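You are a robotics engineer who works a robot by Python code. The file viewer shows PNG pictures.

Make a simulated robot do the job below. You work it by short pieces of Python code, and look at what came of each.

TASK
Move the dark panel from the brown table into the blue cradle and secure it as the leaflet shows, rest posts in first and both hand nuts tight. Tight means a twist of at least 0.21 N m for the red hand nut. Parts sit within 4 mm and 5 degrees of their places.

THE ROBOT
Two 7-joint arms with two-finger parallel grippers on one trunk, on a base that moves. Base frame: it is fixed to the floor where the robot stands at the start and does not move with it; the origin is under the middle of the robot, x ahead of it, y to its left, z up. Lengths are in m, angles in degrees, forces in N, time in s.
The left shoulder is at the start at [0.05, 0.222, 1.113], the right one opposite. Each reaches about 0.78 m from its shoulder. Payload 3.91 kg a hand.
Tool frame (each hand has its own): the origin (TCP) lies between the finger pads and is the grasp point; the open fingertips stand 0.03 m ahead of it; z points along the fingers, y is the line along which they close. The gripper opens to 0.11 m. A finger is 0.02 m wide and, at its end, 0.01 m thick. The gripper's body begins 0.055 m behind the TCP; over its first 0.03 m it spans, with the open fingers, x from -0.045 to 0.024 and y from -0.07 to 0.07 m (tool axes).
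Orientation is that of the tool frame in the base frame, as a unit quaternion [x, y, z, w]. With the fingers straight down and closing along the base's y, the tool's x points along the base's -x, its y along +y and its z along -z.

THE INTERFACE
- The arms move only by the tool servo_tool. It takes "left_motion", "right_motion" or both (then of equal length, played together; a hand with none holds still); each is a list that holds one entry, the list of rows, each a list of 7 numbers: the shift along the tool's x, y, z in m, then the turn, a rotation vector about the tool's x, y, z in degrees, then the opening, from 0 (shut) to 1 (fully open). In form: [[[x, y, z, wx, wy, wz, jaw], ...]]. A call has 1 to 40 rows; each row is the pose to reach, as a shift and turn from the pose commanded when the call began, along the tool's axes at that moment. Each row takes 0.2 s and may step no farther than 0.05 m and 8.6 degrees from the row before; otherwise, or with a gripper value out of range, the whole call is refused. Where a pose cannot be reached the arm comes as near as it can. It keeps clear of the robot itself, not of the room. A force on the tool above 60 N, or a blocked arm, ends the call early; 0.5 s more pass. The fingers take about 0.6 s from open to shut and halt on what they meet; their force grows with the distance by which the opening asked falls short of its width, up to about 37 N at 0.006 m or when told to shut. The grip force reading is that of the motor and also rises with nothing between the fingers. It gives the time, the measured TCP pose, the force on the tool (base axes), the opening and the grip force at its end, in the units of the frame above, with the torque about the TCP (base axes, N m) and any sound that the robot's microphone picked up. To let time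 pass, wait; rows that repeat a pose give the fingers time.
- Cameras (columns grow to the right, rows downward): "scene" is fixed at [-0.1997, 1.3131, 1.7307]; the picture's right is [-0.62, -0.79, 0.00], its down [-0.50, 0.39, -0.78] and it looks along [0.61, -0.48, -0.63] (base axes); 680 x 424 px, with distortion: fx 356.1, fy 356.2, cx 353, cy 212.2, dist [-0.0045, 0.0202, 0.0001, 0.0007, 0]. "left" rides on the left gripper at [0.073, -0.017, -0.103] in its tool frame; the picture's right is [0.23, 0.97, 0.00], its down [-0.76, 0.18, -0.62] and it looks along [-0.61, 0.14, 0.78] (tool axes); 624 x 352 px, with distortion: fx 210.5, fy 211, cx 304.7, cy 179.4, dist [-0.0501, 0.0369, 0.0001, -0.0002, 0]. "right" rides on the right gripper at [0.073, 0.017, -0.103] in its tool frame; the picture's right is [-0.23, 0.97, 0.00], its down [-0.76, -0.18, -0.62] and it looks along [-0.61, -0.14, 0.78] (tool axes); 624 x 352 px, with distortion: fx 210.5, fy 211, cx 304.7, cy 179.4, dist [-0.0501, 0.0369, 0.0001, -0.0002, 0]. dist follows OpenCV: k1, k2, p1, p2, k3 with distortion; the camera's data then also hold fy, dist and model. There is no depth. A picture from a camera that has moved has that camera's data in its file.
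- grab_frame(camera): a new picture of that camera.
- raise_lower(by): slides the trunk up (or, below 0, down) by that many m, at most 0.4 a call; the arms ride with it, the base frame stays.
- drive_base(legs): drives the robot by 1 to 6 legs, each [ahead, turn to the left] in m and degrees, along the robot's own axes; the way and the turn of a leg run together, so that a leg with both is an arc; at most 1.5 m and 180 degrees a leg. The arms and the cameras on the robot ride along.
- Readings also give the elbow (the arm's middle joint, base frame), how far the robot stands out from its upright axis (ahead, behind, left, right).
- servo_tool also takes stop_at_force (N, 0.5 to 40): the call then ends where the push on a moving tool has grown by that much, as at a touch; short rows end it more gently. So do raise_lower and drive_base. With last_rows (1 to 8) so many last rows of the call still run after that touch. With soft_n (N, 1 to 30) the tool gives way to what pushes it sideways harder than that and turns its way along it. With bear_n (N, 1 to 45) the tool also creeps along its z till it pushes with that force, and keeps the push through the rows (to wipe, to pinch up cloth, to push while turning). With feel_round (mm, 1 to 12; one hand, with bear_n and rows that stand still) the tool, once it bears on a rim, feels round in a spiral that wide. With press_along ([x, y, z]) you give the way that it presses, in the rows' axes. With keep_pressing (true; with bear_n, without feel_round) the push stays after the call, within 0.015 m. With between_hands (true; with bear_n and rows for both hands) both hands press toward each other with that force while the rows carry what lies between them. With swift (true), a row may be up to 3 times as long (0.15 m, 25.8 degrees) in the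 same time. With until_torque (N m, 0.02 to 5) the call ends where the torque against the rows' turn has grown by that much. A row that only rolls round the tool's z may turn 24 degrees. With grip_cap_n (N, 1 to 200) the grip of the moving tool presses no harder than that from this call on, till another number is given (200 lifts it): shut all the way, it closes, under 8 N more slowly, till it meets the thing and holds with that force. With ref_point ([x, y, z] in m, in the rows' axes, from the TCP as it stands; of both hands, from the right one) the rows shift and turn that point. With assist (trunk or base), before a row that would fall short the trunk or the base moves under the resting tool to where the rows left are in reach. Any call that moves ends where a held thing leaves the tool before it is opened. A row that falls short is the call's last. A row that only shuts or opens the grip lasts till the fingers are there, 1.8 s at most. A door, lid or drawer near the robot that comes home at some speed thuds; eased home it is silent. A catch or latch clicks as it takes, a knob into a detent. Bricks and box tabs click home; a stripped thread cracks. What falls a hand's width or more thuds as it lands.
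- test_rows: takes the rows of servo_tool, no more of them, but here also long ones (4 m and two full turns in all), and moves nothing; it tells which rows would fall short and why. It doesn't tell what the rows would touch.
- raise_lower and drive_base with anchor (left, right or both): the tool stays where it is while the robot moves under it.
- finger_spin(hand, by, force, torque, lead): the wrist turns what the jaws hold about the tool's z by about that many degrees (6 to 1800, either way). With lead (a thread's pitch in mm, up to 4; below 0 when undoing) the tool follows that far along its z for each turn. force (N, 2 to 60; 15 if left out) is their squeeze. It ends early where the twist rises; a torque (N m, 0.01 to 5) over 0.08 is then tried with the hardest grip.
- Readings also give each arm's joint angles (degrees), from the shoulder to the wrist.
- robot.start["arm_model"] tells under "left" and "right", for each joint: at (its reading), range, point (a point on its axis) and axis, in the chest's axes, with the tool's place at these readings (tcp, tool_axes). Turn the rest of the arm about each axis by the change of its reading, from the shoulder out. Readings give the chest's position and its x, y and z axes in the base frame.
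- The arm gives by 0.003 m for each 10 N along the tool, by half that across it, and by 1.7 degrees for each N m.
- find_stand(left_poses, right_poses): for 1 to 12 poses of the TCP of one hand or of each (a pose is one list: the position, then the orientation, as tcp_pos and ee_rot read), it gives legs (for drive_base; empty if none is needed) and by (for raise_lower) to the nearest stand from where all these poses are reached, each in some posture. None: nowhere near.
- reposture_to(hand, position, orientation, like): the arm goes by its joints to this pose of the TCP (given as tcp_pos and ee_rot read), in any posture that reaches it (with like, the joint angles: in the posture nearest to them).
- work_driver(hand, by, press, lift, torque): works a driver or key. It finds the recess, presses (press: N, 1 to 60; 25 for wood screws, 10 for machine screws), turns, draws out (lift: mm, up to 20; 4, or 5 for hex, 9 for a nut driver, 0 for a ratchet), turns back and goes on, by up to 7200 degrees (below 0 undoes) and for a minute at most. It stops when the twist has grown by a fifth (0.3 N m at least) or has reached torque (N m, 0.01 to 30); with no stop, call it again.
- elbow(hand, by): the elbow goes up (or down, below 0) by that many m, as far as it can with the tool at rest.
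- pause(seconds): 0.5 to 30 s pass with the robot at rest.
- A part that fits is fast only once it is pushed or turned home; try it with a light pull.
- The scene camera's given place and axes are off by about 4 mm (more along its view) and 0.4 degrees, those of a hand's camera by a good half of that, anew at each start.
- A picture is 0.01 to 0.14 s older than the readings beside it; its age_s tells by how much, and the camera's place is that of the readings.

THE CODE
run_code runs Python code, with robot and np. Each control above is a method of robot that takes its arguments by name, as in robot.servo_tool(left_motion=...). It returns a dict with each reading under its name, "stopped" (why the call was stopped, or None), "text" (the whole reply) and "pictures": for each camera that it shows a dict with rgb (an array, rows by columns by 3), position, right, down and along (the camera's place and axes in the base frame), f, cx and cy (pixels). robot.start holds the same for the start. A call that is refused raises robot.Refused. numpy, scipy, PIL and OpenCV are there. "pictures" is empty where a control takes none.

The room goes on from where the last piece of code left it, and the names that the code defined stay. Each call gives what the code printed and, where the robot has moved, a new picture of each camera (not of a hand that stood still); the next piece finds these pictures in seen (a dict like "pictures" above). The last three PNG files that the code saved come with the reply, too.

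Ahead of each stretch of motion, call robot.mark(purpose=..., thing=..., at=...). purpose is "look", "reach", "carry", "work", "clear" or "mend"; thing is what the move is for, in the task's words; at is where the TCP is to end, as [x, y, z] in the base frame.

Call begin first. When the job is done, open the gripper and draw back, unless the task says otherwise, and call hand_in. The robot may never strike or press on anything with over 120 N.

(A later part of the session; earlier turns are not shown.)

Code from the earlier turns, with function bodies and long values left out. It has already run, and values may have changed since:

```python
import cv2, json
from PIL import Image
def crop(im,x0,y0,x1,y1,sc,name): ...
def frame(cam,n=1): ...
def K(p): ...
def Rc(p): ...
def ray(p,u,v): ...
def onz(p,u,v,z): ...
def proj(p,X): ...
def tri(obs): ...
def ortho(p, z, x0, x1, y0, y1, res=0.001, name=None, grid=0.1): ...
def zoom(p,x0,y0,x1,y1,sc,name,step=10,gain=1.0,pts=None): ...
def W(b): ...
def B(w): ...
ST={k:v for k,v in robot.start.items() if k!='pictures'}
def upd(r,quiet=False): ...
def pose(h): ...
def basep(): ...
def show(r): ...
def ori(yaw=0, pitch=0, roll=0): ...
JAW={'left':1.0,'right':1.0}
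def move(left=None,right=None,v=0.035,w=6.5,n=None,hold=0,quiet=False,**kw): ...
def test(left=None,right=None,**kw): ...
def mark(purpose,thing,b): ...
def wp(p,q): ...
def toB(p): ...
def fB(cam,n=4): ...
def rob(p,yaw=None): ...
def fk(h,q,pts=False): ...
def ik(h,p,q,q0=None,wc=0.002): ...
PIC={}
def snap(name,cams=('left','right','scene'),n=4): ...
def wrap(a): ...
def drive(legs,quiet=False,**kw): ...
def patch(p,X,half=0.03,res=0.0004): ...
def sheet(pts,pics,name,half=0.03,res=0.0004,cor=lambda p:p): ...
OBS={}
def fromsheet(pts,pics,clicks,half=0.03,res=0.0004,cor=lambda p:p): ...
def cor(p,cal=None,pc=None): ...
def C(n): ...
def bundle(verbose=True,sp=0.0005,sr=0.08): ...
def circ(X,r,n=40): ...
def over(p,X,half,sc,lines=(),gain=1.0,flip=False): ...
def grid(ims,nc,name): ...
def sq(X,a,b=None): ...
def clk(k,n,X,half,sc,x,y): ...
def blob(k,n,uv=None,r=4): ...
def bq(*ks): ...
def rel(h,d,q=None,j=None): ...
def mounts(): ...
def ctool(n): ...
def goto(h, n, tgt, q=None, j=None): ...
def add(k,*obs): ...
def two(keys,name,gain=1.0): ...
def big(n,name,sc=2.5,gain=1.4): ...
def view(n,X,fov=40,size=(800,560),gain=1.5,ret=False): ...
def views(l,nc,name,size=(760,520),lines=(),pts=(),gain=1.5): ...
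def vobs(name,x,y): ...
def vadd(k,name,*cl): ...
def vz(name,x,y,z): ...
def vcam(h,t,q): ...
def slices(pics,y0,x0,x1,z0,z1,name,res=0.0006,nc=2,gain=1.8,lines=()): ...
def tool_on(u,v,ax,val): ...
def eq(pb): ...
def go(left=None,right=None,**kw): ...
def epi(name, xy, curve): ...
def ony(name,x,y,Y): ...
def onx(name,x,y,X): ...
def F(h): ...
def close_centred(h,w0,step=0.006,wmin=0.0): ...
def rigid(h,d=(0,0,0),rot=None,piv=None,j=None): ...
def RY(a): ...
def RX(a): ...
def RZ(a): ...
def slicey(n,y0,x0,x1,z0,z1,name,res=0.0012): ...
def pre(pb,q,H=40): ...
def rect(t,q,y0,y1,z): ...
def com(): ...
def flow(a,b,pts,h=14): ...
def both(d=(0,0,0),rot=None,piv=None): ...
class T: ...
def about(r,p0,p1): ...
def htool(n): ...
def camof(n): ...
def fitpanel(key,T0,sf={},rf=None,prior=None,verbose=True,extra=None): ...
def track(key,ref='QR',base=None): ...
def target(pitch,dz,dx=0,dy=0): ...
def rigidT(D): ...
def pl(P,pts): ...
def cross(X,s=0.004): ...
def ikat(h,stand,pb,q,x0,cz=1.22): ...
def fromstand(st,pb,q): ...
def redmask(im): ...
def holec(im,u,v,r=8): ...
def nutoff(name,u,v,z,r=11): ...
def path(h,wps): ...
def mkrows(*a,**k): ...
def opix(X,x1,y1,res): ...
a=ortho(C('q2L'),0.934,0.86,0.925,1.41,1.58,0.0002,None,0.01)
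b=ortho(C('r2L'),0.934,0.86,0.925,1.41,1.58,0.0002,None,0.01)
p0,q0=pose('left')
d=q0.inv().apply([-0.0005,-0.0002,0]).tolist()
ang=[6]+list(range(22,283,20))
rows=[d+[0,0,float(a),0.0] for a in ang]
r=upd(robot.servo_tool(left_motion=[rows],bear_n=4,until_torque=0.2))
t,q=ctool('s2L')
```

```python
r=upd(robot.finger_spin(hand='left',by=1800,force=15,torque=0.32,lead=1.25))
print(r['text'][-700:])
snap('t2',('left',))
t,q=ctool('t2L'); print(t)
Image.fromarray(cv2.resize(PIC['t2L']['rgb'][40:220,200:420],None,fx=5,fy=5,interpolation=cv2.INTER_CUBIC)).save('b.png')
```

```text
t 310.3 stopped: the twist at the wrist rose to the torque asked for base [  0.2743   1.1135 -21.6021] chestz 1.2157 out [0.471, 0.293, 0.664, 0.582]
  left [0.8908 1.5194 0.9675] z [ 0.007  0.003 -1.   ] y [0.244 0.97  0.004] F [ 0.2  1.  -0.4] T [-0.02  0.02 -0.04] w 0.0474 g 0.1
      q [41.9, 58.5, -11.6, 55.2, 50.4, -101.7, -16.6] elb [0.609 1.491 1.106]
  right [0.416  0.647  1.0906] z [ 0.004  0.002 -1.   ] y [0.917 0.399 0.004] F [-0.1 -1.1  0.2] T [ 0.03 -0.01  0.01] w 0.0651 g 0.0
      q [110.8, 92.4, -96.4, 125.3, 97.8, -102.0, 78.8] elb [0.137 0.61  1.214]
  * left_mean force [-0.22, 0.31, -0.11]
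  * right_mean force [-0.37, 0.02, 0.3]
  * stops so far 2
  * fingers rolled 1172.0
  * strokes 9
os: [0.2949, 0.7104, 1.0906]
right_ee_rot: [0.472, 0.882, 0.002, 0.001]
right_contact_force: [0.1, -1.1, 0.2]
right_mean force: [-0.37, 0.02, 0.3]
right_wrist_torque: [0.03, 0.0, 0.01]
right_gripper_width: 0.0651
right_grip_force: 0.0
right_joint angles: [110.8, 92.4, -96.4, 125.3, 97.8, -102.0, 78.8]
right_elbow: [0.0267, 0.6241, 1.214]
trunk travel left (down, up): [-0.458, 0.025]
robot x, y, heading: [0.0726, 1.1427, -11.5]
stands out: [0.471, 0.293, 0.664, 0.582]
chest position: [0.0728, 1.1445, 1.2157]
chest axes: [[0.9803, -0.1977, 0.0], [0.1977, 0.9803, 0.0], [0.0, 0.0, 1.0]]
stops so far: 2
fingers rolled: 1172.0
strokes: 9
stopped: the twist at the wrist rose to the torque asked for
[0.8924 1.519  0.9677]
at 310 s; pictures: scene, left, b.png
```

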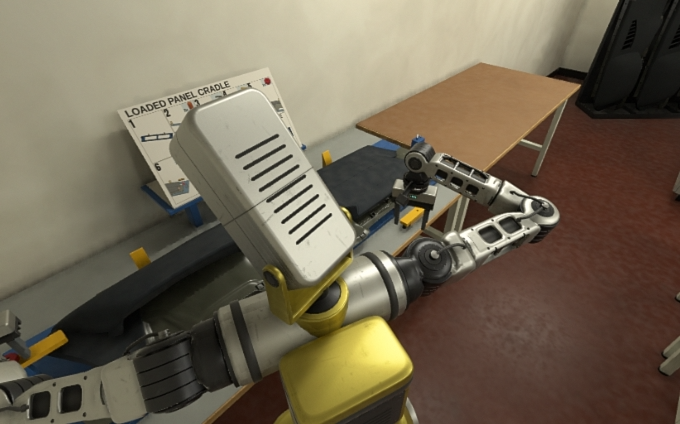

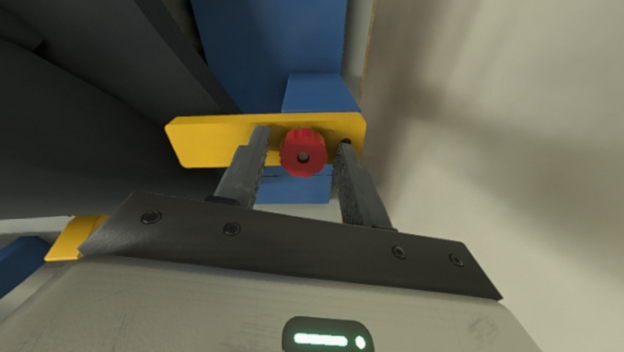

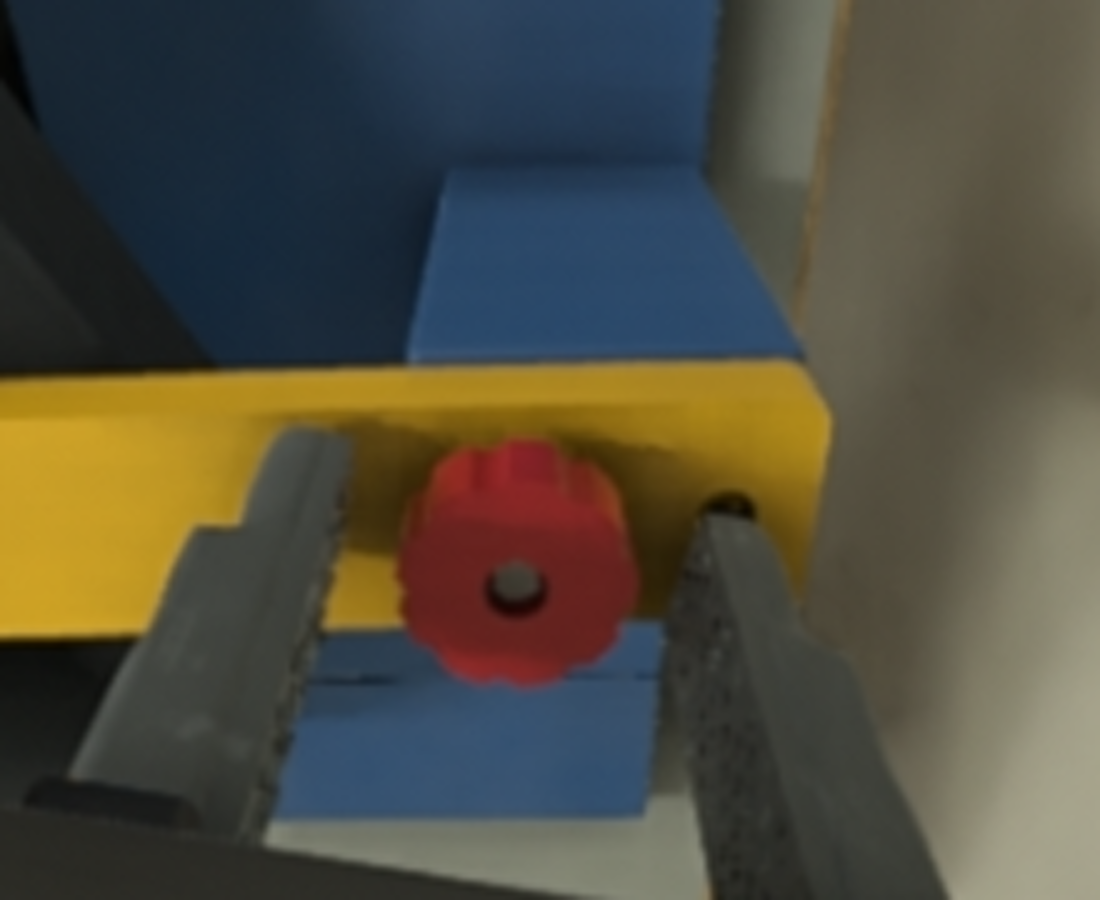

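```python
print([ (j['range']) for j in robot.start['arm_model']['right']['joints']] if isinstance(robot.start['arm_model']['right'],dict) and 'joints' in robot.start['arm_model']['right'] else robot.start['arm_model']['right'])
x0=np.array(ST['right_joint angles'])
qR=ori(0,0,-90)
for st in [(0.27,0.43,28),(0.27,0.43,38),(0.25,0.45,36),(0.27,0.47,33),(0.23,0.44,42)]:
    print(st)
    x=ikat('right',st,(0.5787,0.344,0.90),qR,x0,1.2157)
    x=ikat('right',st,(0.5787,0.344,0.838),qR,x,1.2157)
    x=ikat('right',st,(0.84,-0.028,0.93),qR,x,1.2157)
    x1=ikat('right',st,(0.84,-0.061,0.945),qR,x,1.2157)
    x=ikat('right',st,(0.58,0.55,0.9),qR,x,1.2157)
    x=ikat('right',st,(0.579,0.788,0.815),qR,x,1.2157)
```

```text
{'at': [95.51, 8.43, -80.96, 90.09, -84.5, 99.8, -97.38], 'range': [[-66.0, 170.0], [-23.0, 147.0], [-147.0, 147.0], [2.0, 144.0], [-164.0, 164.0], [-115.0, 115.0], [-172.0, 172.0]], 'point': [[0.05, -0.1578, 0.0], [0.05, -0.2222, 0.0], [0.1379, -0.2353, 0.0085], [0.3456, -0.2463, 0.0317], [0.3771, -0.1592, 0.0493], [0.402, 0.0322, 0.0826], [0.4021, 0.0322, 0.0276]], 'axis': [[0.0, -1.0, 0.0], [0.096, 0.0, -0.9954], [0.9846, -0.1467, 0.0949], [-0.1177, -0.1555, 0.9808], [0.1275, 0.9771, 0.1702], [-0.9916, 0.1295, -0.0008], [0.0008, 0.0, -1.0]], 'slides': [False, False, False, False, False, False, False], 'tcp': [0.4022, 0.0322, -0.1074], 'tool_axes': [[-1.0, 0.0011, -0.0008], [0.0011, 1.0, 0.0], [0.0008, 0.0, -1.0]]}
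(0.27, 0.43, 28)
   [0.579 0.344 0.9  ] [ 52.  69. -86. 144.  56. -82.  14.] 0.0 0.0 elb [0.63 0.06 1.14]
   [0.579 0.344 0.838] [ 36.  65. -81. 135.  45. -78.  11.] 0.0 0.0 elb [0.62 0.07 1.1 ]
   [ 0.84  -0.028  0.93 ] [ 25.  92. -50.  64. 103. -69. -92.] 0.0 0.0 elb [0.57 0.   1.22]
   [ 0.84  -0.061  0.945] [ 27.  92. -50.  57. 104. -72. -99.] 0.0 0.0 elb [0.57 0.   1.22]
   [0.58 0.55 0.9 ] [  77.   23. -102.  113.   72.  -79.   30.] 0.0 0.0 elb [0.71 0.3  1.15]
   [0.579 0.788 0.815] [ 61. -23. -90.  36.  65. -72.   0.] 0.0139 3.6 elb [0.56 0.49 1.09]
(0.27, 0.43, 38)
   [0.579 0.344 0.9  ] [ 55.  81. -94. 144.  58. -73.  16.] 0.0174 3.9 elb [0.67 0.09 1.18]
   [0.579 0.344 0.838] [ 17.  76. -69. 140.  40. -72.  18.] 0.0 0.0 elb [0.65 0.08 1.13]
   [ 0.84  -0.028  0.93 ] [ 58. 105. -94.  66. 114. -62. -97.] 0.0 0.0 elb [0.59 0.02 1.25]
   [ 0.84  -0.061  0.945] [  64.  105.  -97.   58.  114.  -67. -104.] 0.0 0.0 elb [0.58 0.02 1.24]
   [0.58 0.55 0.9 ] [  75.   35. -101.  121.   69.  -80.   37.] 0.0 0.0 elb [0.73 0.31 1.15]
   [0.579 0.788 0.815] [ 62. -13. -87.  42.  64. -76.   6.] 0.0 0.0 elb [0.59 0.51 1.08]
(0.25, 0.45, 36)
   [0.579 0.344 0.9  ] [ 43.  86. -81. 144.  58. -72.   9.] 0.008 1.8 elb [0.62 0.08 1.19]
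   [0.579 0.344 0.838] [ 16.  79. -65. 138.  44. -69.  11.] 0.0 0.0 elb [0.61 0.08 1.15]
   [ 0.84  -0.028  0.93 ] [  48.   98.  -84.   54.  117.  -66. -103.] 0.0 0.0 elb [0.59 0.05 1.23]
   [ 0.84  -0.061  0.945] [  50.   96.  -84.   44.  119.  -70. -111.] 0.0 0.0 elb [0.59 0.05 1.22]
   [0.58 0.55 0.9 ] [ 74.  39. -99. 121.  69. -80.  31.] 0.0 0.0 elb [0.71 0.3  1.15]
   [0.579 0.788 0.815] [ 62. -10. -88.  46.  65. -76.   5.] 0.0 0.0 elb [0.58 0.51 1.08]
(0.27, 0.47, 33)
   [0.579 0.344 0.9  ] [ 51.  85. -91. 144.  58. -71.   7.] 0.0151 3.4 elb [0.62 0.08 1.19]
   [0.579 0.344 0.838] [ 13.  79. -65. 140.  41. -69.  10.] 0.0 0.0 elb [0.61 0.08 1.15]
   [ 0.84  -0.028  0.93 ] [  46.   97.  -81.   55.  115.  -66. -104.] 0.0 0.0 elb [0.59 0.06 1.23]
   [ 0.84  -0.061  0.945] [  47.   95.  -80.   44.  117.  -70. -112.] 0.0 0.0 elb [0.59 0.06 1.22]
   [0.58 0.55 0.9 ] [  74.   37. -101.  125.   68.  -81.   34.] 0.0 0.0 elb [0.72 0.3  1.14]
   [0.579 0.788 0.815] [ 61. -10. -90.  53.  63. -78.   9.] 0.0 0.0 elb [0.61 0.51 1.08]
(0.23, 0.44, 42)
   [0.579 0.344 0.9  ] [ 34.  93. -74. 144.  58. -65.  10.] 0.0065 1.5 elb [0.62 0.09 1.22]
   [0.579 0.344 0.838] [  9.  85. -60. 137.  45. -62.  14.] 0.0 0.0 elb [0.63 0.1  1.18]
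   [ 0.84  -0.028  0.93 ] [  62.  100. -101.   49.  121.  -66. -107.] 0.0 0.0 elb [0.59 0.07 1.23]
   [ 0.84  -0.061  0.945] [  65.   98. -105.   37.  125.  -70. -116.] 0.0 0.0 elb [0.6  0.07 1.22]
   [0.58 0.55 0.9 ] [ 72.  47. -96. 122.  69. -80.  30.] 0.0 0.0 elb [0.71 0.3  1.15]
   [0.579 0.788 0.815] [ 63.  -3. -87.  49.  66. -76.   6.] 0.0 0.0 elb [0.59 0.51 1.08]
at 310 s; pictures: none, as the robot has not moved
```

```python
for st in [(0.23,0.44,33),(0.24,0.45,31),(0.25,0.46,29),(0.24,0.43,34)]:
    print(st)
    x=ikat('right',st,(0.5787,0.344,0.89),qR,x0,1.2157)
    x1=ikat('right',st,(0.84,-0.061,0.945),qR,x,1.2157)
    x1=ikat('right',st,(0.84,-0.061,1.005),qR,x1,1.2157)
    x=ikat('right',st,(0.58,0.55,0.9),qR,x,1.2157)
    x=ikat('right',st,(0.579,0.788,0.815),qR,x,1.2157)
b=basep(); xl=np.array(ST['left_joint angles'])
print(pose('left')[1].apply([1,0,0]))
tl=fromstand((0,0,0),(0.30,0.36,1.10),ori(0,0,45)); print(tl[0])
for pp,qq in [((0.892,1.519,1.03),pose('left')[1]),((0.80,1.44,1.08),ori(0,0,0)),tl]:
    xl=ikat('left',b,pp,qq,xl,1.2157)
print(rob(pose('right')[0]))
```

```text
(0.23, 0.44, 33)
   [0.579 0.344 0.89 ] [ 37.  79. -71. 140.  58. -76.   6.] 0.0 0.0 elb [0.59 0.07 1.16]
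   [ 0.84  -0.061  0.945] [  20.   85.  -32.   37.   97.  -79. -109.] 0.0 0.0 elb [0.58 0.05 1.19]
   [ 0.84  -0.061  1.005] [  17.   91.  -25.   41.   96.  -85. -107.] 0.0 0.0 elb [0.57 0.04 1.22]
   [0.58 0.55 0.9 ] [ 75.  35. -99. 114.  72. -80.  25.] 0.0 0.0 elb [0.68 0.29 1.15]
   [0.579 0.788 0.815] [ 62. -21. -84.  26.  64. -74.  -7.] 0.0001 0.0 elb [0.53 0.52 1.09]
(0.24, 0.45, 31)
   [0.579 0.344 0.89 ] [ 37.  78. -72. 141.  57. -77.   6.] 0.0 0.0 elb [0.59 0.07 1.16]
   [ 0.84  -0.061  0.945] [  29.   84.  -40.   37.   96.  -79. -109.] 0.0 0.0 elb [0.58 0.05 1.19]
   [ 0.84  -0.061  1.005] [  45.   89.  -49.   41.   92.  -87. -107.] 0.0 0.0 elb [0.57 0.04 1.21]
   [0.58 0.55 0.9 ] [  76.   33. -100.  116.   71.  -80.   26.] 0.0 0.0 elb [0.69 0.29 1.15]
   [0.579 0.788 0.815] [ 62. -21. -86.  32.  64. -75.  -4.] 0.0001 0.0 elb [0.54 0.51 1.09]
(0.25, 0.46, 29)
   [0.579 0.344 0.89 ] [ 37.  78. -73. 142.  56. -77.   5.] 0.0 0.0 elb [0.59 0.07 1.15]
   [ 0.84  -0.061  0.945] [  37.   83.  -47.   38.   95.  -80. -109.] 0.0 0.0 elb [0.58 0.05 1.18]
   [ 0.84  -0.061  1.005] [  55.   88.  -57.   41.   91.  -87. -108.] 0.0 0.0 elb [0.57 0.05 1.21]
   [0.58 0.55 0.9 ] [  76.   32. -101.  117.   71.  -80.   27.] 0.0 0.0 elb [0.69 0.29 1.15]
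   [0.579 0.788 0.815] [ 61. -20. -87.  36.  63. -76.  -2.] 0.0001 0.0 elb [0.55 0.51 1.08]
(0.24, 0.43, 34)
   [0.579 0.344 0.89 ] [ 38.  78. -74. 142.  56. -77.  10.] 0.0 0.0 elb [0.61 0.07 1.15]
   [ 0.84  -0.061  0.945] [  36.   93.  -65.   46.  112.  -72. -106.] 0.0 0.0 elb [0.58 0.03 1.22]
   [ 0.84  -0.061  1.005] [  41.   97.  -59.   49.  106.  -80. -103.] 0.0 0.0 elb [0.57 0.02 1.24]
   [0.58 0.55 0.9 ] [  76.   33. -100.  115.   72.  -80.   28.] 0.0 0.0 elb [0.7  0.29 1.15]
   [0.579 0.788 0.815] [ 63. -23. -87.  23.  67. -73.  -7.] 0.0003 0.1 elb [0.53 0.52 1.1 ]
[-0.9699  0.2436 -0.0059]
[0.6858 1.3378 1.1   ]
   [0.892 1.519 1.03 ] [ 87.  73. -85.  57.  88. -91.  -9.] 0.0 0.0 elb [0.6  1.52 1.21]
   [0.8  1.44 1.08] [  84.   87.  -74.   95.   91. -100.   30.] 0.0 0.0 elb [0.54 1.56 1.22]
   [0.686 1.338 1.1  ] [  57.   90.  -41.  128.  100. -103.   -6.] 0.0 0.0 elb [0.53 1.57 1.22]
[0.8993 1.5619 1.0906]
at 310 s; pictures: none, as the robot has not moved
```

```python
p0,q0=pose('left'); JAW['left']=0.43
mark('clear','red hand nut',tl[0])
go(left=[(p0+[0,0,0.04],None,0.45),((0.84,1.48,1.065),None,0.5),(tl[0],ori(0,0,20),0.5)],v=0.035)
snap('u2',('left','scene'))
```

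```text
t 313.1 stopped: None base [  0.2742   1.1135 -21.6021] chestz 1.2157 out [0.359, 0.293, 0.582, 0.582]
  left [0.6852 1.3383 1.1019] z [-0.001  0.002 -1.   ] y [0.341 0.94  0.002] F [0.2 0.9 0. ] T [-0.   -0.02 -0.03] w 0.0533 g 0.0
      q [32.0, 89.5, -14.6, 127.4, 100.5, -104.2, 40.7] elb [0.531 1.572 1.22 ]
  right [0.416  0.647  1.0906] z [ 0.004  0.002 -1.   ] y [0.917 0.399 0.004] F [0.  0.7 0. ] T [-0.02 -0.03 -0.02] w 0.0651 g 0.0
      q [110.8, 92.4, -96.4, 125.3, 97.8, -102.0, 78.8] elb [0.136 0.607 1.217]
  * left joints allow a turn about the tool's z of [210.0, -130.0]
  * stops so far 2
at 313 s; pictures: scene, left
```

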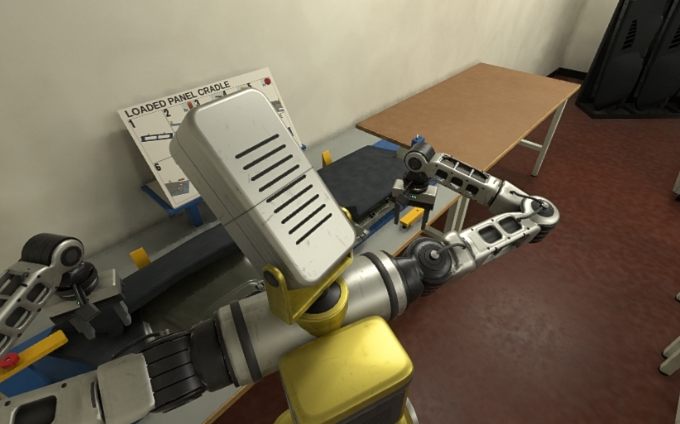

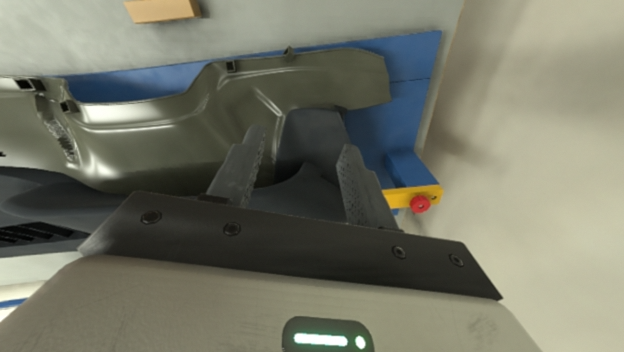

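```python
mark('reach','right clamp bar',(0.5787,0.344,0.838))
drive([(0,-69.0),(0.69,0),(0,115.6)])
snap('v2',('left','right','scene'))
```

```text
t 324.7 stopped: None base [ 0.2653  0.4142 27.8388] chestz 1.2158 out [0.359, 0.293, 0.582, 0.581]
  left [0.3626 0.8737 1.1021] z [-0.004 -0.003 -1.   ] y [-0.493  0.87  -0.001] F [0.4 0.9 0.6] T [-0.02  0.    0.03] w 0.0533 g 0.2
      q [31.8, 90.0, -14.5, 127.4, 100.8, -103.8, 40.5] elb [0.083 0.909 1.22 ]
  right [0.7106 0.2203 1.0892] z [ 0.001  0.004 -1.   ] y [0.294 0.956 0.004] F [-0.7 -0.2  0.4] T [-0.01  0.    0.01] w 0.0651 g 0.1
      q [110.6, 92.4, -96.1, 125.2, 97.8, -102.1, 78.7] elb [ 0.56  -0.019  1.216]
  * stops so far 2
at 325 s; pictures: scene, right, left
```

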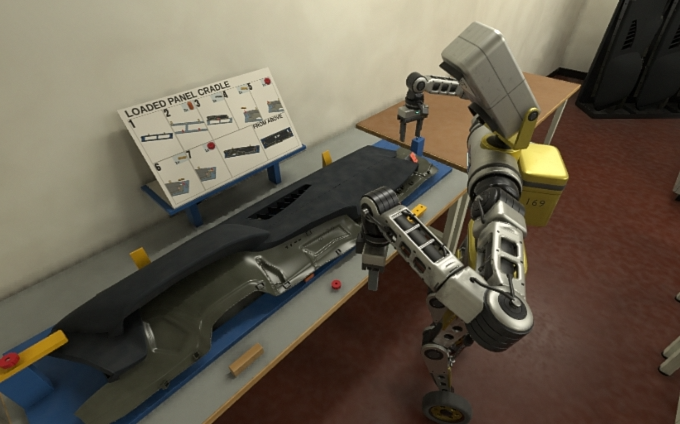

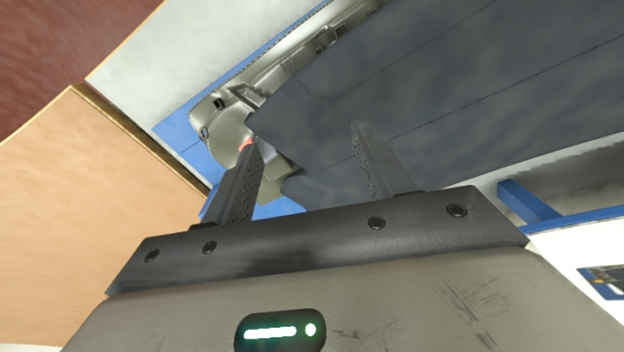

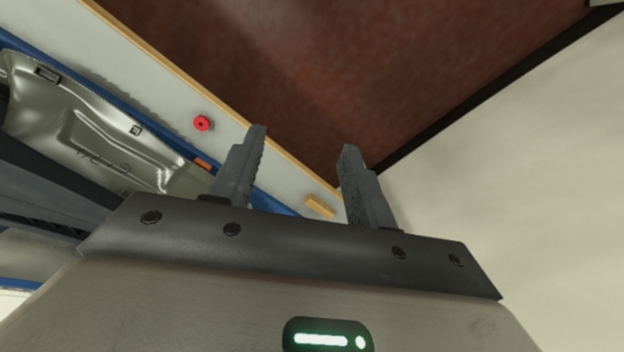

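```python
JAW['right']=0.59
go(right=[((0.665,0.275,1.025),ori(0,0,-30),0.55),((0.612,0.33,0.95),ori(0,0,-75),0.52),((0.579,0.344,0.882),qR,0.52)],v=0.035)
snap('w2',('right',))
t,q=ctool('w2R'); print(t)
ortho(C('w2R'),0.822,0.54,0.62,0.25,0.43,0.00015,'b.png',0.01);
```

```text
t 329.0 stopped: None base [ 0.2658  0.4147 27.7735] chestz 1.2145 out [0.347, 0.293, 0.582, 0.538]
  left [0.3611 0.8736 1.1021] z [-0.002 -0.002 -1.   ] y [-0.493  0.87  -0.001] F [ 0.3 -1.4  0. ] T [-0.02  0.01 -0.01] w 0.0533 g 0.0
      q [32.1, 89.7, -14.5, 127.3, 100.8, -104.3, 40.6] elb [0.086 0.907 1.218]
  right [0.5792 0.3453 0.8831] z [-0.004 -0.001 -1.   ] y [-1.     0.001  0.004] F [-0.3 -0.2  0.4] T [-0.03 -0.02  0.02] w 0.059 g 0.0
      q [81.3, 60.6, -119.5, 138.9, 58.0, -70.1, 22.9] elb [0.669 0.093 1.181]
  * right joints allow a turn about the tool's z of [150.0, -200.0]
  * stops so far 2
[0.5793 0.3449 0.8822]
at 329 s; pictures: scene, right, b.png
```

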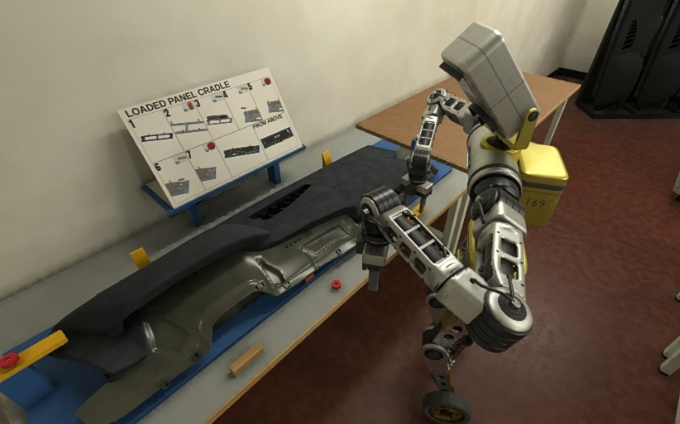

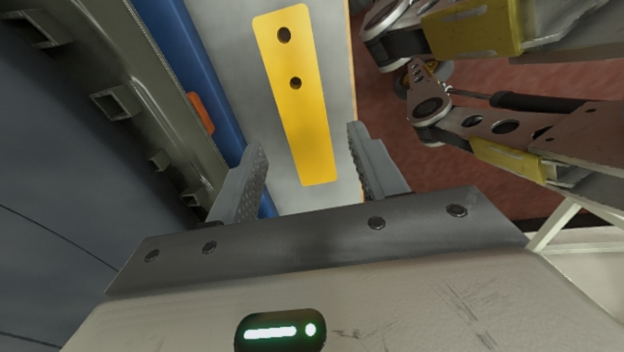

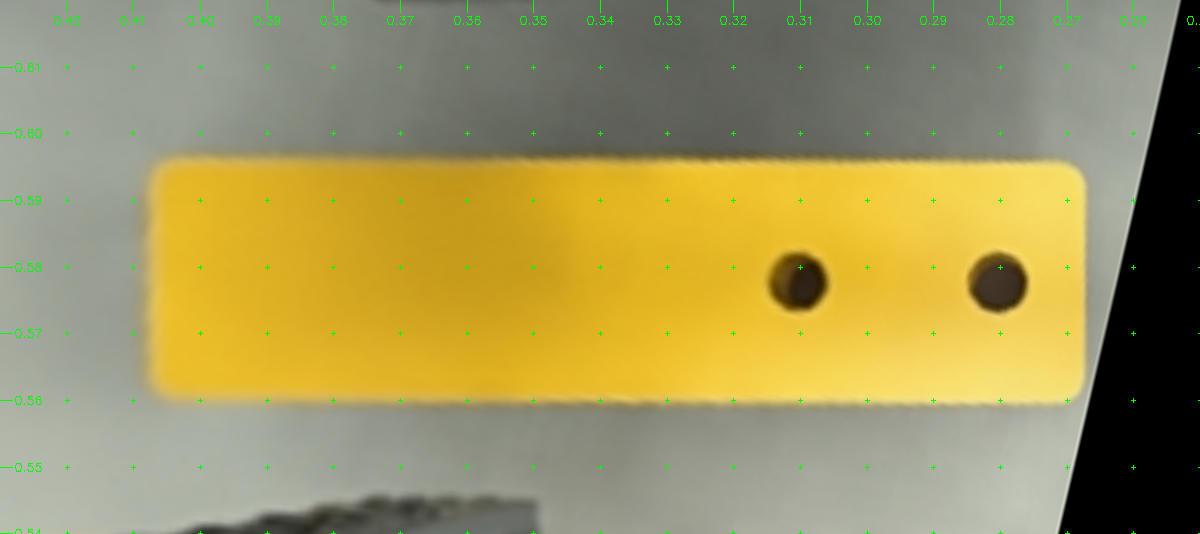

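```python
move(right=[rel('right',(-0.0013,-0.0014,-0.0445),ori(-0.2,0,-90),0.47)],v=0.016)
snap('x2',('right',))
t,q=ctool('x2R'); print(t)
ortho(C('x2R'),0.822,0.54,0.62,0.25,0.43,0.00015,'b.png',0.01);
```

```text
t 330.2 stopped: None base [ 0.2658  0.4148 27.7735] chestz 1.2145 out [0.347, 0.293, 0.582, 0.531]
  left [0.361  0.8737 1.1019] z [-0.002 -0.002 -1.   ] y [-0.493  0.87  -0.001] F [ 0.4  0.3 -0.5] T [-0.   -0.02  0.03] w 0.0533 g 0.1
      q [32.1, 89.7, -14.5, 127.3, 100.8, -104.3, 40.6] elb [0.086 0.907 1.218]
  right [0.579  0.3435 0.8373] z [ 0.005 -0.003 -1.   ] y [-1.    -0.    -0.005] F [-0.1 -0.4  0.1] T [ 0.03 -0.01  0.  ] w 0.053 g 0.0
      q [74.2, 57.6, -121.6, 133.1, 49.8, -65.9, 24.8] elb [0.672 0.106 1.157]
  * right joints allow a turn about the tool's z of [160.0, -210.0]
  * stops so far 2
[0.5804 0.3431 0.8364]
at 330 s; pictures: scene, right, b.png
```

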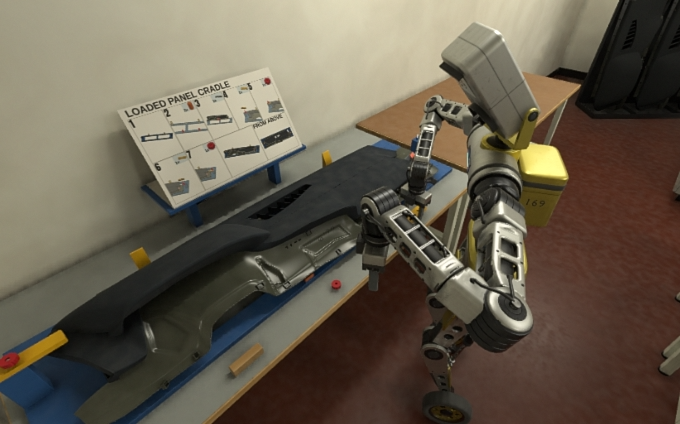

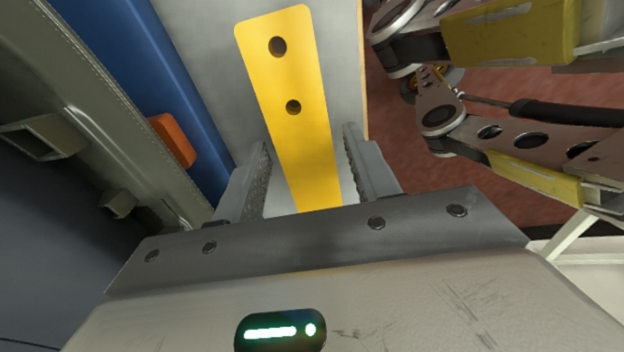

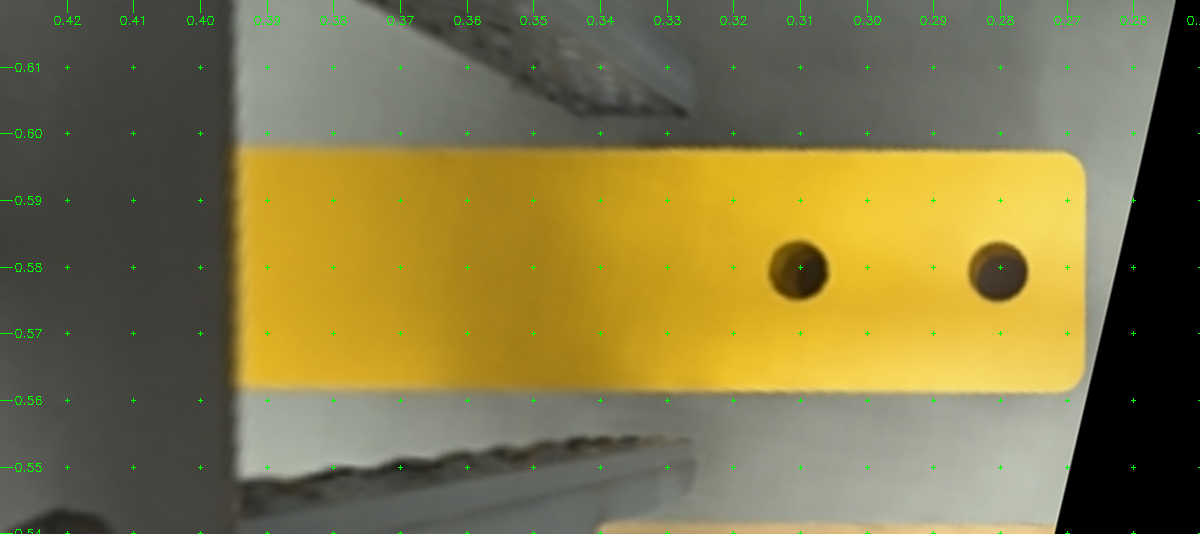

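```python
move(right=[rel('right',(-0.0006,0,0.001),None,0.42)],n=1,quiet=True)
move(right=[(pose('right')[0],None,0.0)],n=1,quiet=True)
print(ST['right_gripper_width'],ST['right_grip_force'],pose('right')[0],F('right'))
snap('y2',('right',))
assert 0.033<ST['right_gripper_width']<0.037
mark('carry','right clamp bar',(0.8397,-0.028,0.929))
p0,q0=pose('right')
go(right=[(p0+[0,0,0.05],qR,0),((0.60,0.275,0.975),qR,0),((0.68,0.11,1.018),qR,0),((0.755,0.005,1.005),qR,0),((0.796,-0.028,0.985),qR,0)],v=0.035)
snap('z2',('right','scene'))
t,q=ctool('z2R'); print(t)
Image.fromarray(cv2.resize(PIC['z2R']['rgb'][0:200,150:400],None,fx=5,fy=5,interpolation=cv2.INTER_CUBIC)).save('b.png')
```

```text
0.0352 37.7 [0.5784 0.3426 0.8374] [-0.2323 -0.1614  0.3   ]
Traceback (most recent call last):
  File "code116", line 8, in <module>
    go(right=[(p0+[0,0,0.05],qR,0),((0.60,0.275,0.975),qR,0),((0.68,0.11,1.018),qR,0),((0.755,0.005,1.005),qR,0),((0.796,-0.028,0.985),qR,0)],v=0.035)
    ~~^^^^^^^^^^^^^^^^^^^^^^^^^^^^^^^^^^^^^^^^^^^^^^^^^^^^^^^^^^^^^^^^^^^^^^^^^^^^^^^^^^^^^^^^^^^^^^^^^^^^^^^^^^^^^^^^^^^^^^^^^^^^^^^^^^^^^^^^^^^^^^^^
  File "code43", line 5, in go
    if 'every row' not in r['text']: raise RuntimeError(r['text'])
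                                     ^^^^^^^^^^^^^^^^^^^^^^^^^^^^^
RuntimeError: right hand would fall short: row 4, 5, 6, 7, 8, 9, 10 (row 4: joint 4 at its end (1 is at the shoulder); short by 0.033 m and 0.0 degrees; another posture of the arm reaches the last pose; with assist the robot looks for a place from which the rows are in reach)
at 332 s; pictures: scene, right
```

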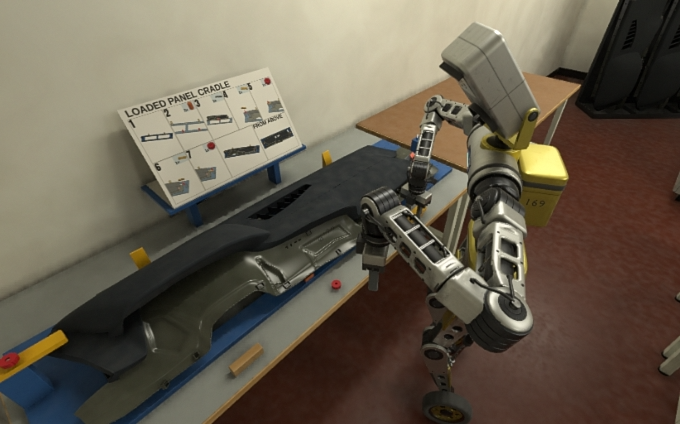

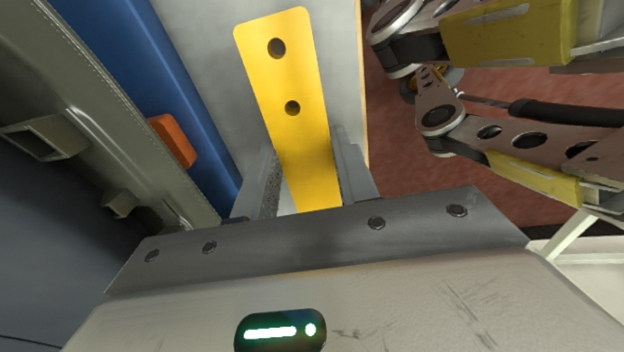

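```python
go(right=[(p0+[0.003,0.002,0.04],qR,0),((0.614,0.343,0.94),qR,0),((0.65,0.28,1.0),qR,0),((0.695,0.12,1.018),qR,0),((0.757,0.008,1.005),qR,0),((0.796,-0.028,0.985),qR,0)],v=0.035)
snap('z2',('right','scene'))
t,q=ctool('z2R'); print(t)
Image.fromarray(cv2.resize(PIC['z2R']['rgb'][0:200,150:400],None,fx=5,fy=5,interpolation=cv2.INTER_CUBIC)).save('b.png')
```

```text
t 335.7 stopped: None base [ 0.2655  0.4151 27.7735] chestz 1.2152 out [0.348, 0.293, 0.582, 0.722]
  left [0.3612 0.8736 1.102 ] z [-0.002 -0.002 -1.   ] y [-0.493  0.87  -0.001] F [ 0.1 -0.1  0.5] T [-0.   -0.01  0.  ] w 0.0533 g 0.1
      q [31.8, 90.0, -14.7, 127.4, 100.7, -103.7, 40.5] elb [0.086 0.906 1.222]
  right [ 0.7927 -0.0301  0.9881] z [-0.001  0.004 -1.   ] y [-1.    -0.     0.001] F [ 0.1 -0.  -0.7] T [0.02 0.02 0.02] w 0.0352 g 37.8
      q [103.3, 104.0, -106.3, 81.8, 87.7, -86.2, -83.8] elb [ 0.506 -0.041  1.198]
  * right joints allow a turn about the tool's z of [250.0, -80.0]
  * stops so far 2
[ 0.7932 -0.0298  0.988 ]
at 336 s; pictures: scene, right, b.png
```

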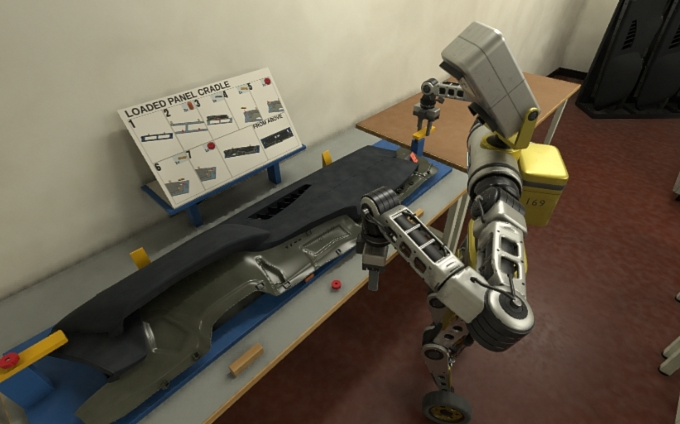

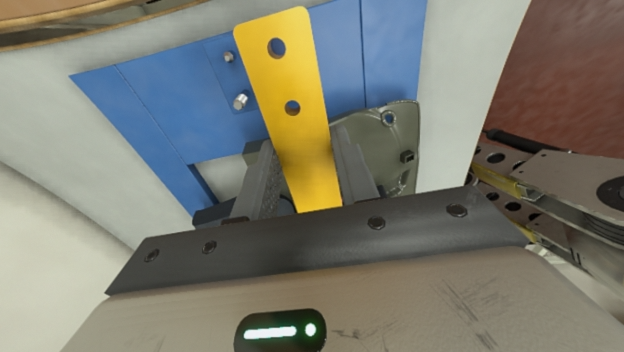

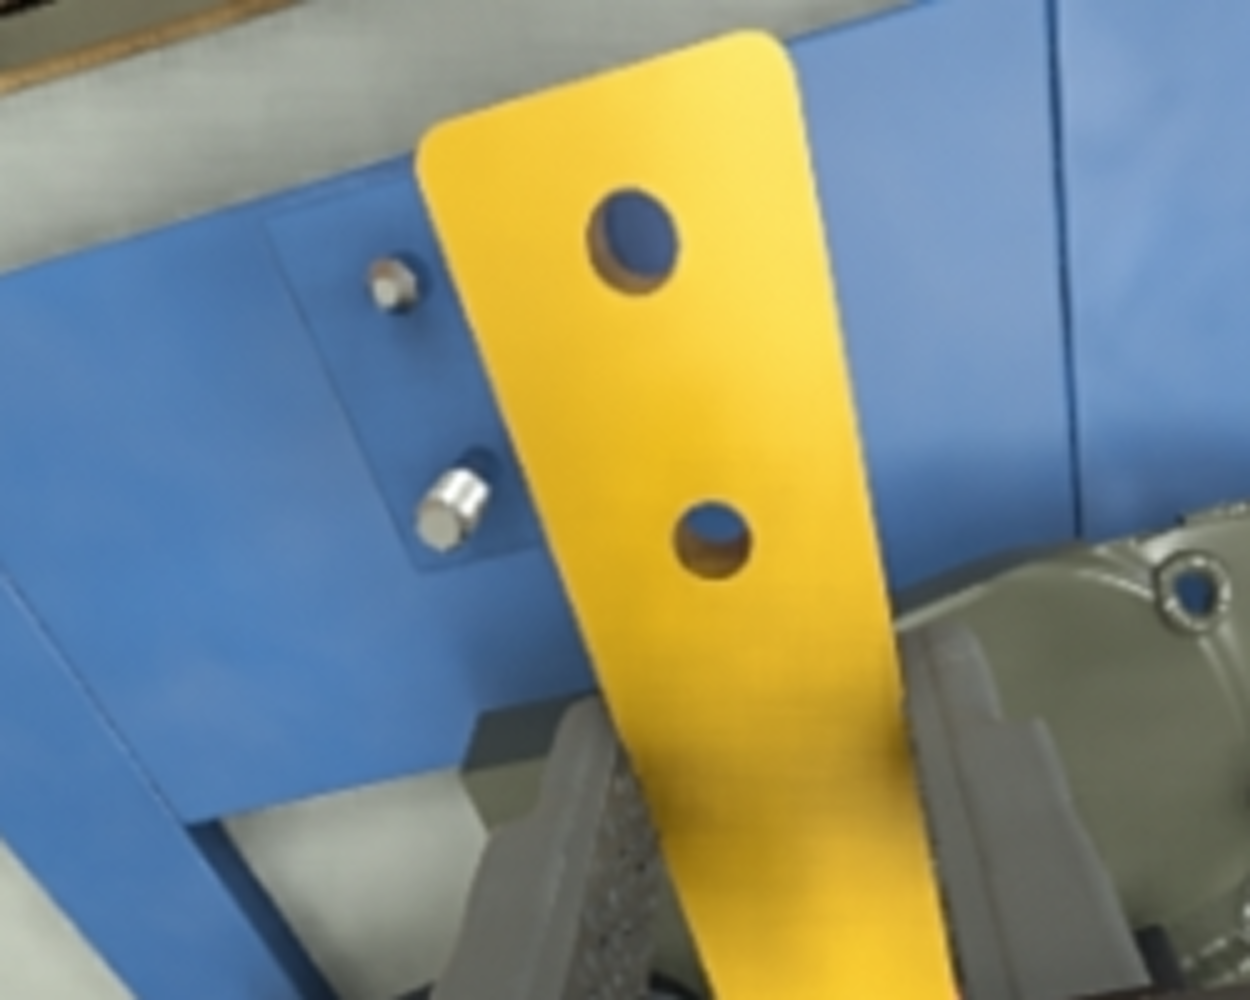

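```python
p=C('z2R'); t,q=ctool('z2R')
f=lambda x,y:(150+x/5-0.4,y/5-0.4)
zt=t[2]-0.0158
h1=onz(p,*f(713,539),zt); h2=onz(p,*f(633,241),zt); print('holes',h1,h2,np.linalg.norm(h1-h2),q.inv().apply(h1-t),q.inv().apply(h2-t))
for dz in(-0.003,0,0.003):
    s=onz(p,*f(438,527),0.929+dz); d=onz(p,*f(383,293),0.911+dz); print(dz,s,d,np.linalg.norm((s-d)[:2]),'corners',onz(p,*f(415,573),0.899+dz),onz(p,*f(262,222),0.899+dz))
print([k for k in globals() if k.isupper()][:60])
try: print(OBS['studR'])
except Exception as e: print(e)
```

```text
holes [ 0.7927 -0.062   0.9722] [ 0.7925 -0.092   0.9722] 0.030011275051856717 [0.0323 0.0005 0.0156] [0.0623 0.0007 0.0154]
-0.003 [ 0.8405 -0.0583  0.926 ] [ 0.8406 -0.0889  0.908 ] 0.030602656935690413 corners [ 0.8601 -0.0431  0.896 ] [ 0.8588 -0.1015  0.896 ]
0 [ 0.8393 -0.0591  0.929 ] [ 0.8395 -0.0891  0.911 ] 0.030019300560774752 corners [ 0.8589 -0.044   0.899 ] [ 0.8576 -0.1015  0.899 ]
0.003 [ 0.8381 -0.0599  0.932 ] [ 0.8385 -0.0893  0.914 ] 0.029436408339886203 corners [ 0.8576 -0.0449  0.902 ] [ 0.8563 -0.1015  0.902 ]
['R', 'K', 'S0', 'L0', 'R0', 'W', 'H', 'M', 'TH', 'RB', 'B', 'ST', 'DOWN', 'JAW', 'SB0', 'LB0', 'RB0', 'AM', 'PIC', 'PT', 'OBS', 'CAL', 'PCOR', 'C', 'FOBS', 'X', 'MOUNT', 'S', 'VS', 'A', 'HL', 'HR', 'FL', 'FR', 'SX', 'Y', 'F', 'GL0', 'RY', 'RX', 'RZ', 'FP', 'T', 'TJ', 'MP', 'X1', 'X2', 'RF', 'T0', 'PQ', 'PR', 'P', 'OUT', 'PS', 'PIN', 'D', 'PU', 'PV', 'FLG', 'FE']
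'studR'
at 336 s; pictures: none, as the robot has not moved
```

```python
qRb=ori(0.6,0,-90)
p0,q0=pose('right')
move(right=[(p0+[0.036,0.0025,-0.008],qRb,0),(p0+[0.0462,0.0029,-0.0255],qRb,0)],v=0.014)
snap('A2',('right',))
p=C('A2R'); t,q=ctool('A2R'); print(t)
sR=np.array([0.8393,-0.0591,0.929]); dR=np.array([0.8395,-0.0891,0.911])
towR=np.array([(0.8589,-0.044,0.899),(0.8576,-0.1015,0.899),(0.8205,-0.1015,0.899),(0.8205,-0.044,0.899),(0.8589,-0.044,0.899)])
LL=[circ(sR,0.003),circ(sR-[0,0,0.001],0.004),circ(dR,0.002),circ(dR-[0,0,0.005],0.004),towR]
print('holes',onz(p,*f(713,539),t[2]-0.0158),onz(p,*f(633,241),t[2]-0.0158))
grid([over(p,(0.84,-0.075,0.93),60,7,LL,gain=1.3),over(p,(0.84,-0.075,0.93),60,7,[],gain=1.3)],2,'b.png')
```

```text
t 337.1 stopped: None base [ 0.2653  0.4153 27.7735] chestz 1.2152 out [0.365, 0.293, 0.582, 0.741]
  left [0.3611 0.8738 1.1019] z [-0.002 -0.002 -1.   ] y [-0.493  0.87  -0.001] F [-0.3 -0.2 -0.4] T [-0.03  0.02 -0.01] w 0.0533 g 0.0
      q [31.8, 90.0, -14.7, 127.4, 100.7, -103.7, 40.5] elb [0.086 0.906 1.222]
  right [ 0.8413 -0.0264  0.9593] z [-0.002 -0.004 -1.   ] y [-1.    -0.009  0.002] F [ 0.2 -0.  -0.1] T [-0.01  0.    0.01] w 0.0352 g 37.1
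      q [99.0, 92.3, -112.1, 67.7, 94.4, -77.9, -87.6] elb [ 0.559 -0.02   1.211]
  * right joints allow a turn about the tool's z of [260.0, -80.0]
  * stops so far 2
[ 0.8408 -0.026   0.9595]
holes [ 0.8406 -0.0583  0.9437] [ 0.8407 -0.0884  0.9437]
at 337 s; pictures: scene, right, b.png
```

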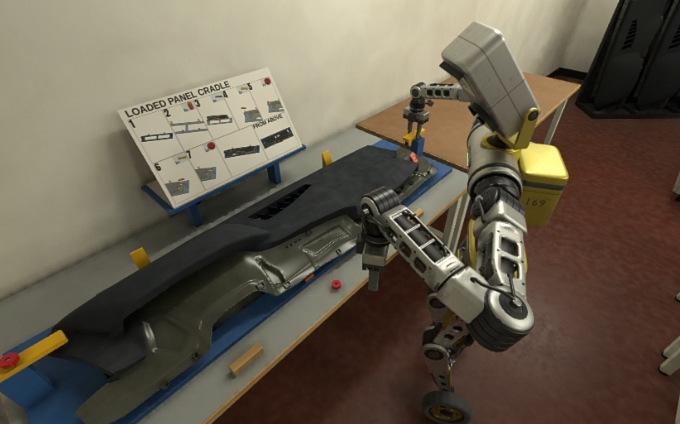

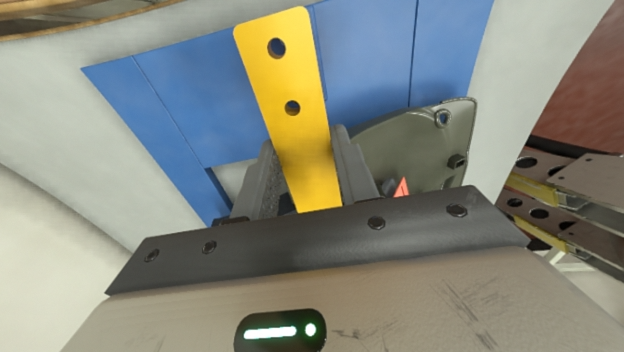

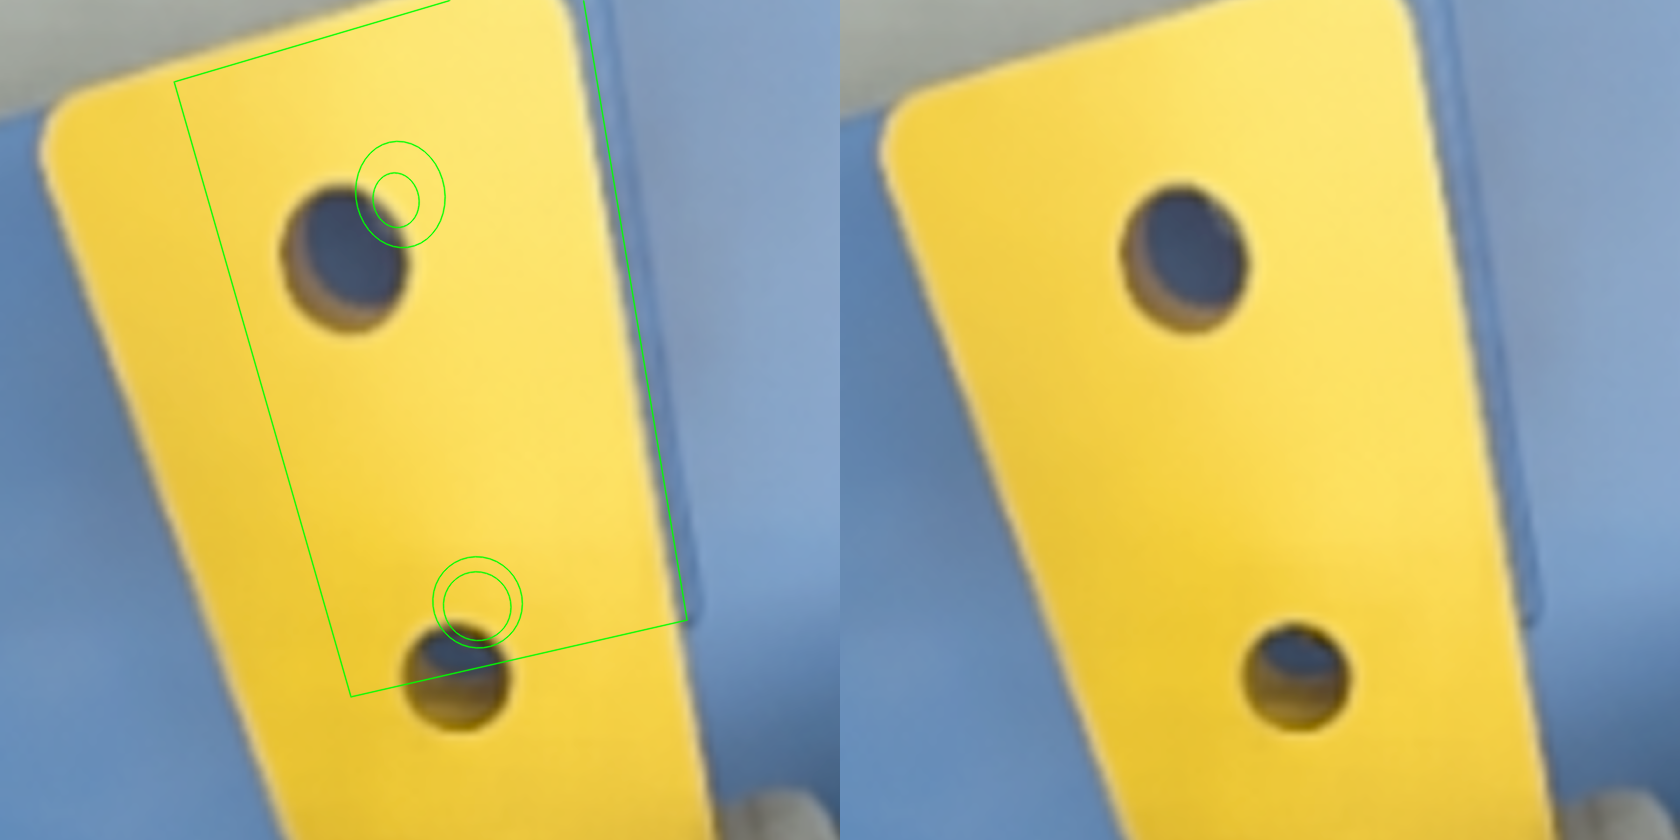

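```python
p0,q0=pose('right')
move(right=[(p0+[-0.002,-0.0012,-0.0008],None,0),(p0+[-0.002,-0.0012,-0.015],None,0)],v=0.003,stop_at_force=5)
snap('B2',('right',))
p=C('B2R'); t,q=ctool('B2R'); print(t)
grid([over(p,(0.84,-0.075,0.93),60,7,LL,gain=1.3),over(p,(0.84,-0.075,0.93),60,7,[],gain=1.3)],2,'b.png')
```

```text
t 338.8 stopped: None base [ 0.2653  0.4152 27.7735] chestz 1.2152 out [0.363, 0.293, 0.582, 0.741]
  left [0.3611 0.8736 1.1019] z [-0.002 -0.002 -1.   ] y [-0.493  0.87  -0.001] F [-1.  -0.3  1. ] T [-0.02  0.03  0.02] w 0.0533 g 0.2
      q [31.8, 90.0, -14.7, 127.4, 100.7, -103.7, 40.5] elb [0.086 0.906 1.222]
  right [ 0.8385 -0.0277  0.9457] z [-0.    -0.006 -1.   ] y [-1.    -0.009  0.001] F [-0.1  0.6 -1.6] T [-0.01  0.02 -0.03] w 0.0352 g 36.7
      q [97.1, 91.9, -113.5, 67.2, 96.0, -74.9, -88.0] elb [ 0.559 -0.018  1.209]
  * right joints allow a turn about the tool's z of [260.0, -80.0]
  * stops so far 2
[ 0.8398 -0.0276  0.9444]
at 339 s; pictures: scene, right, b.png
```

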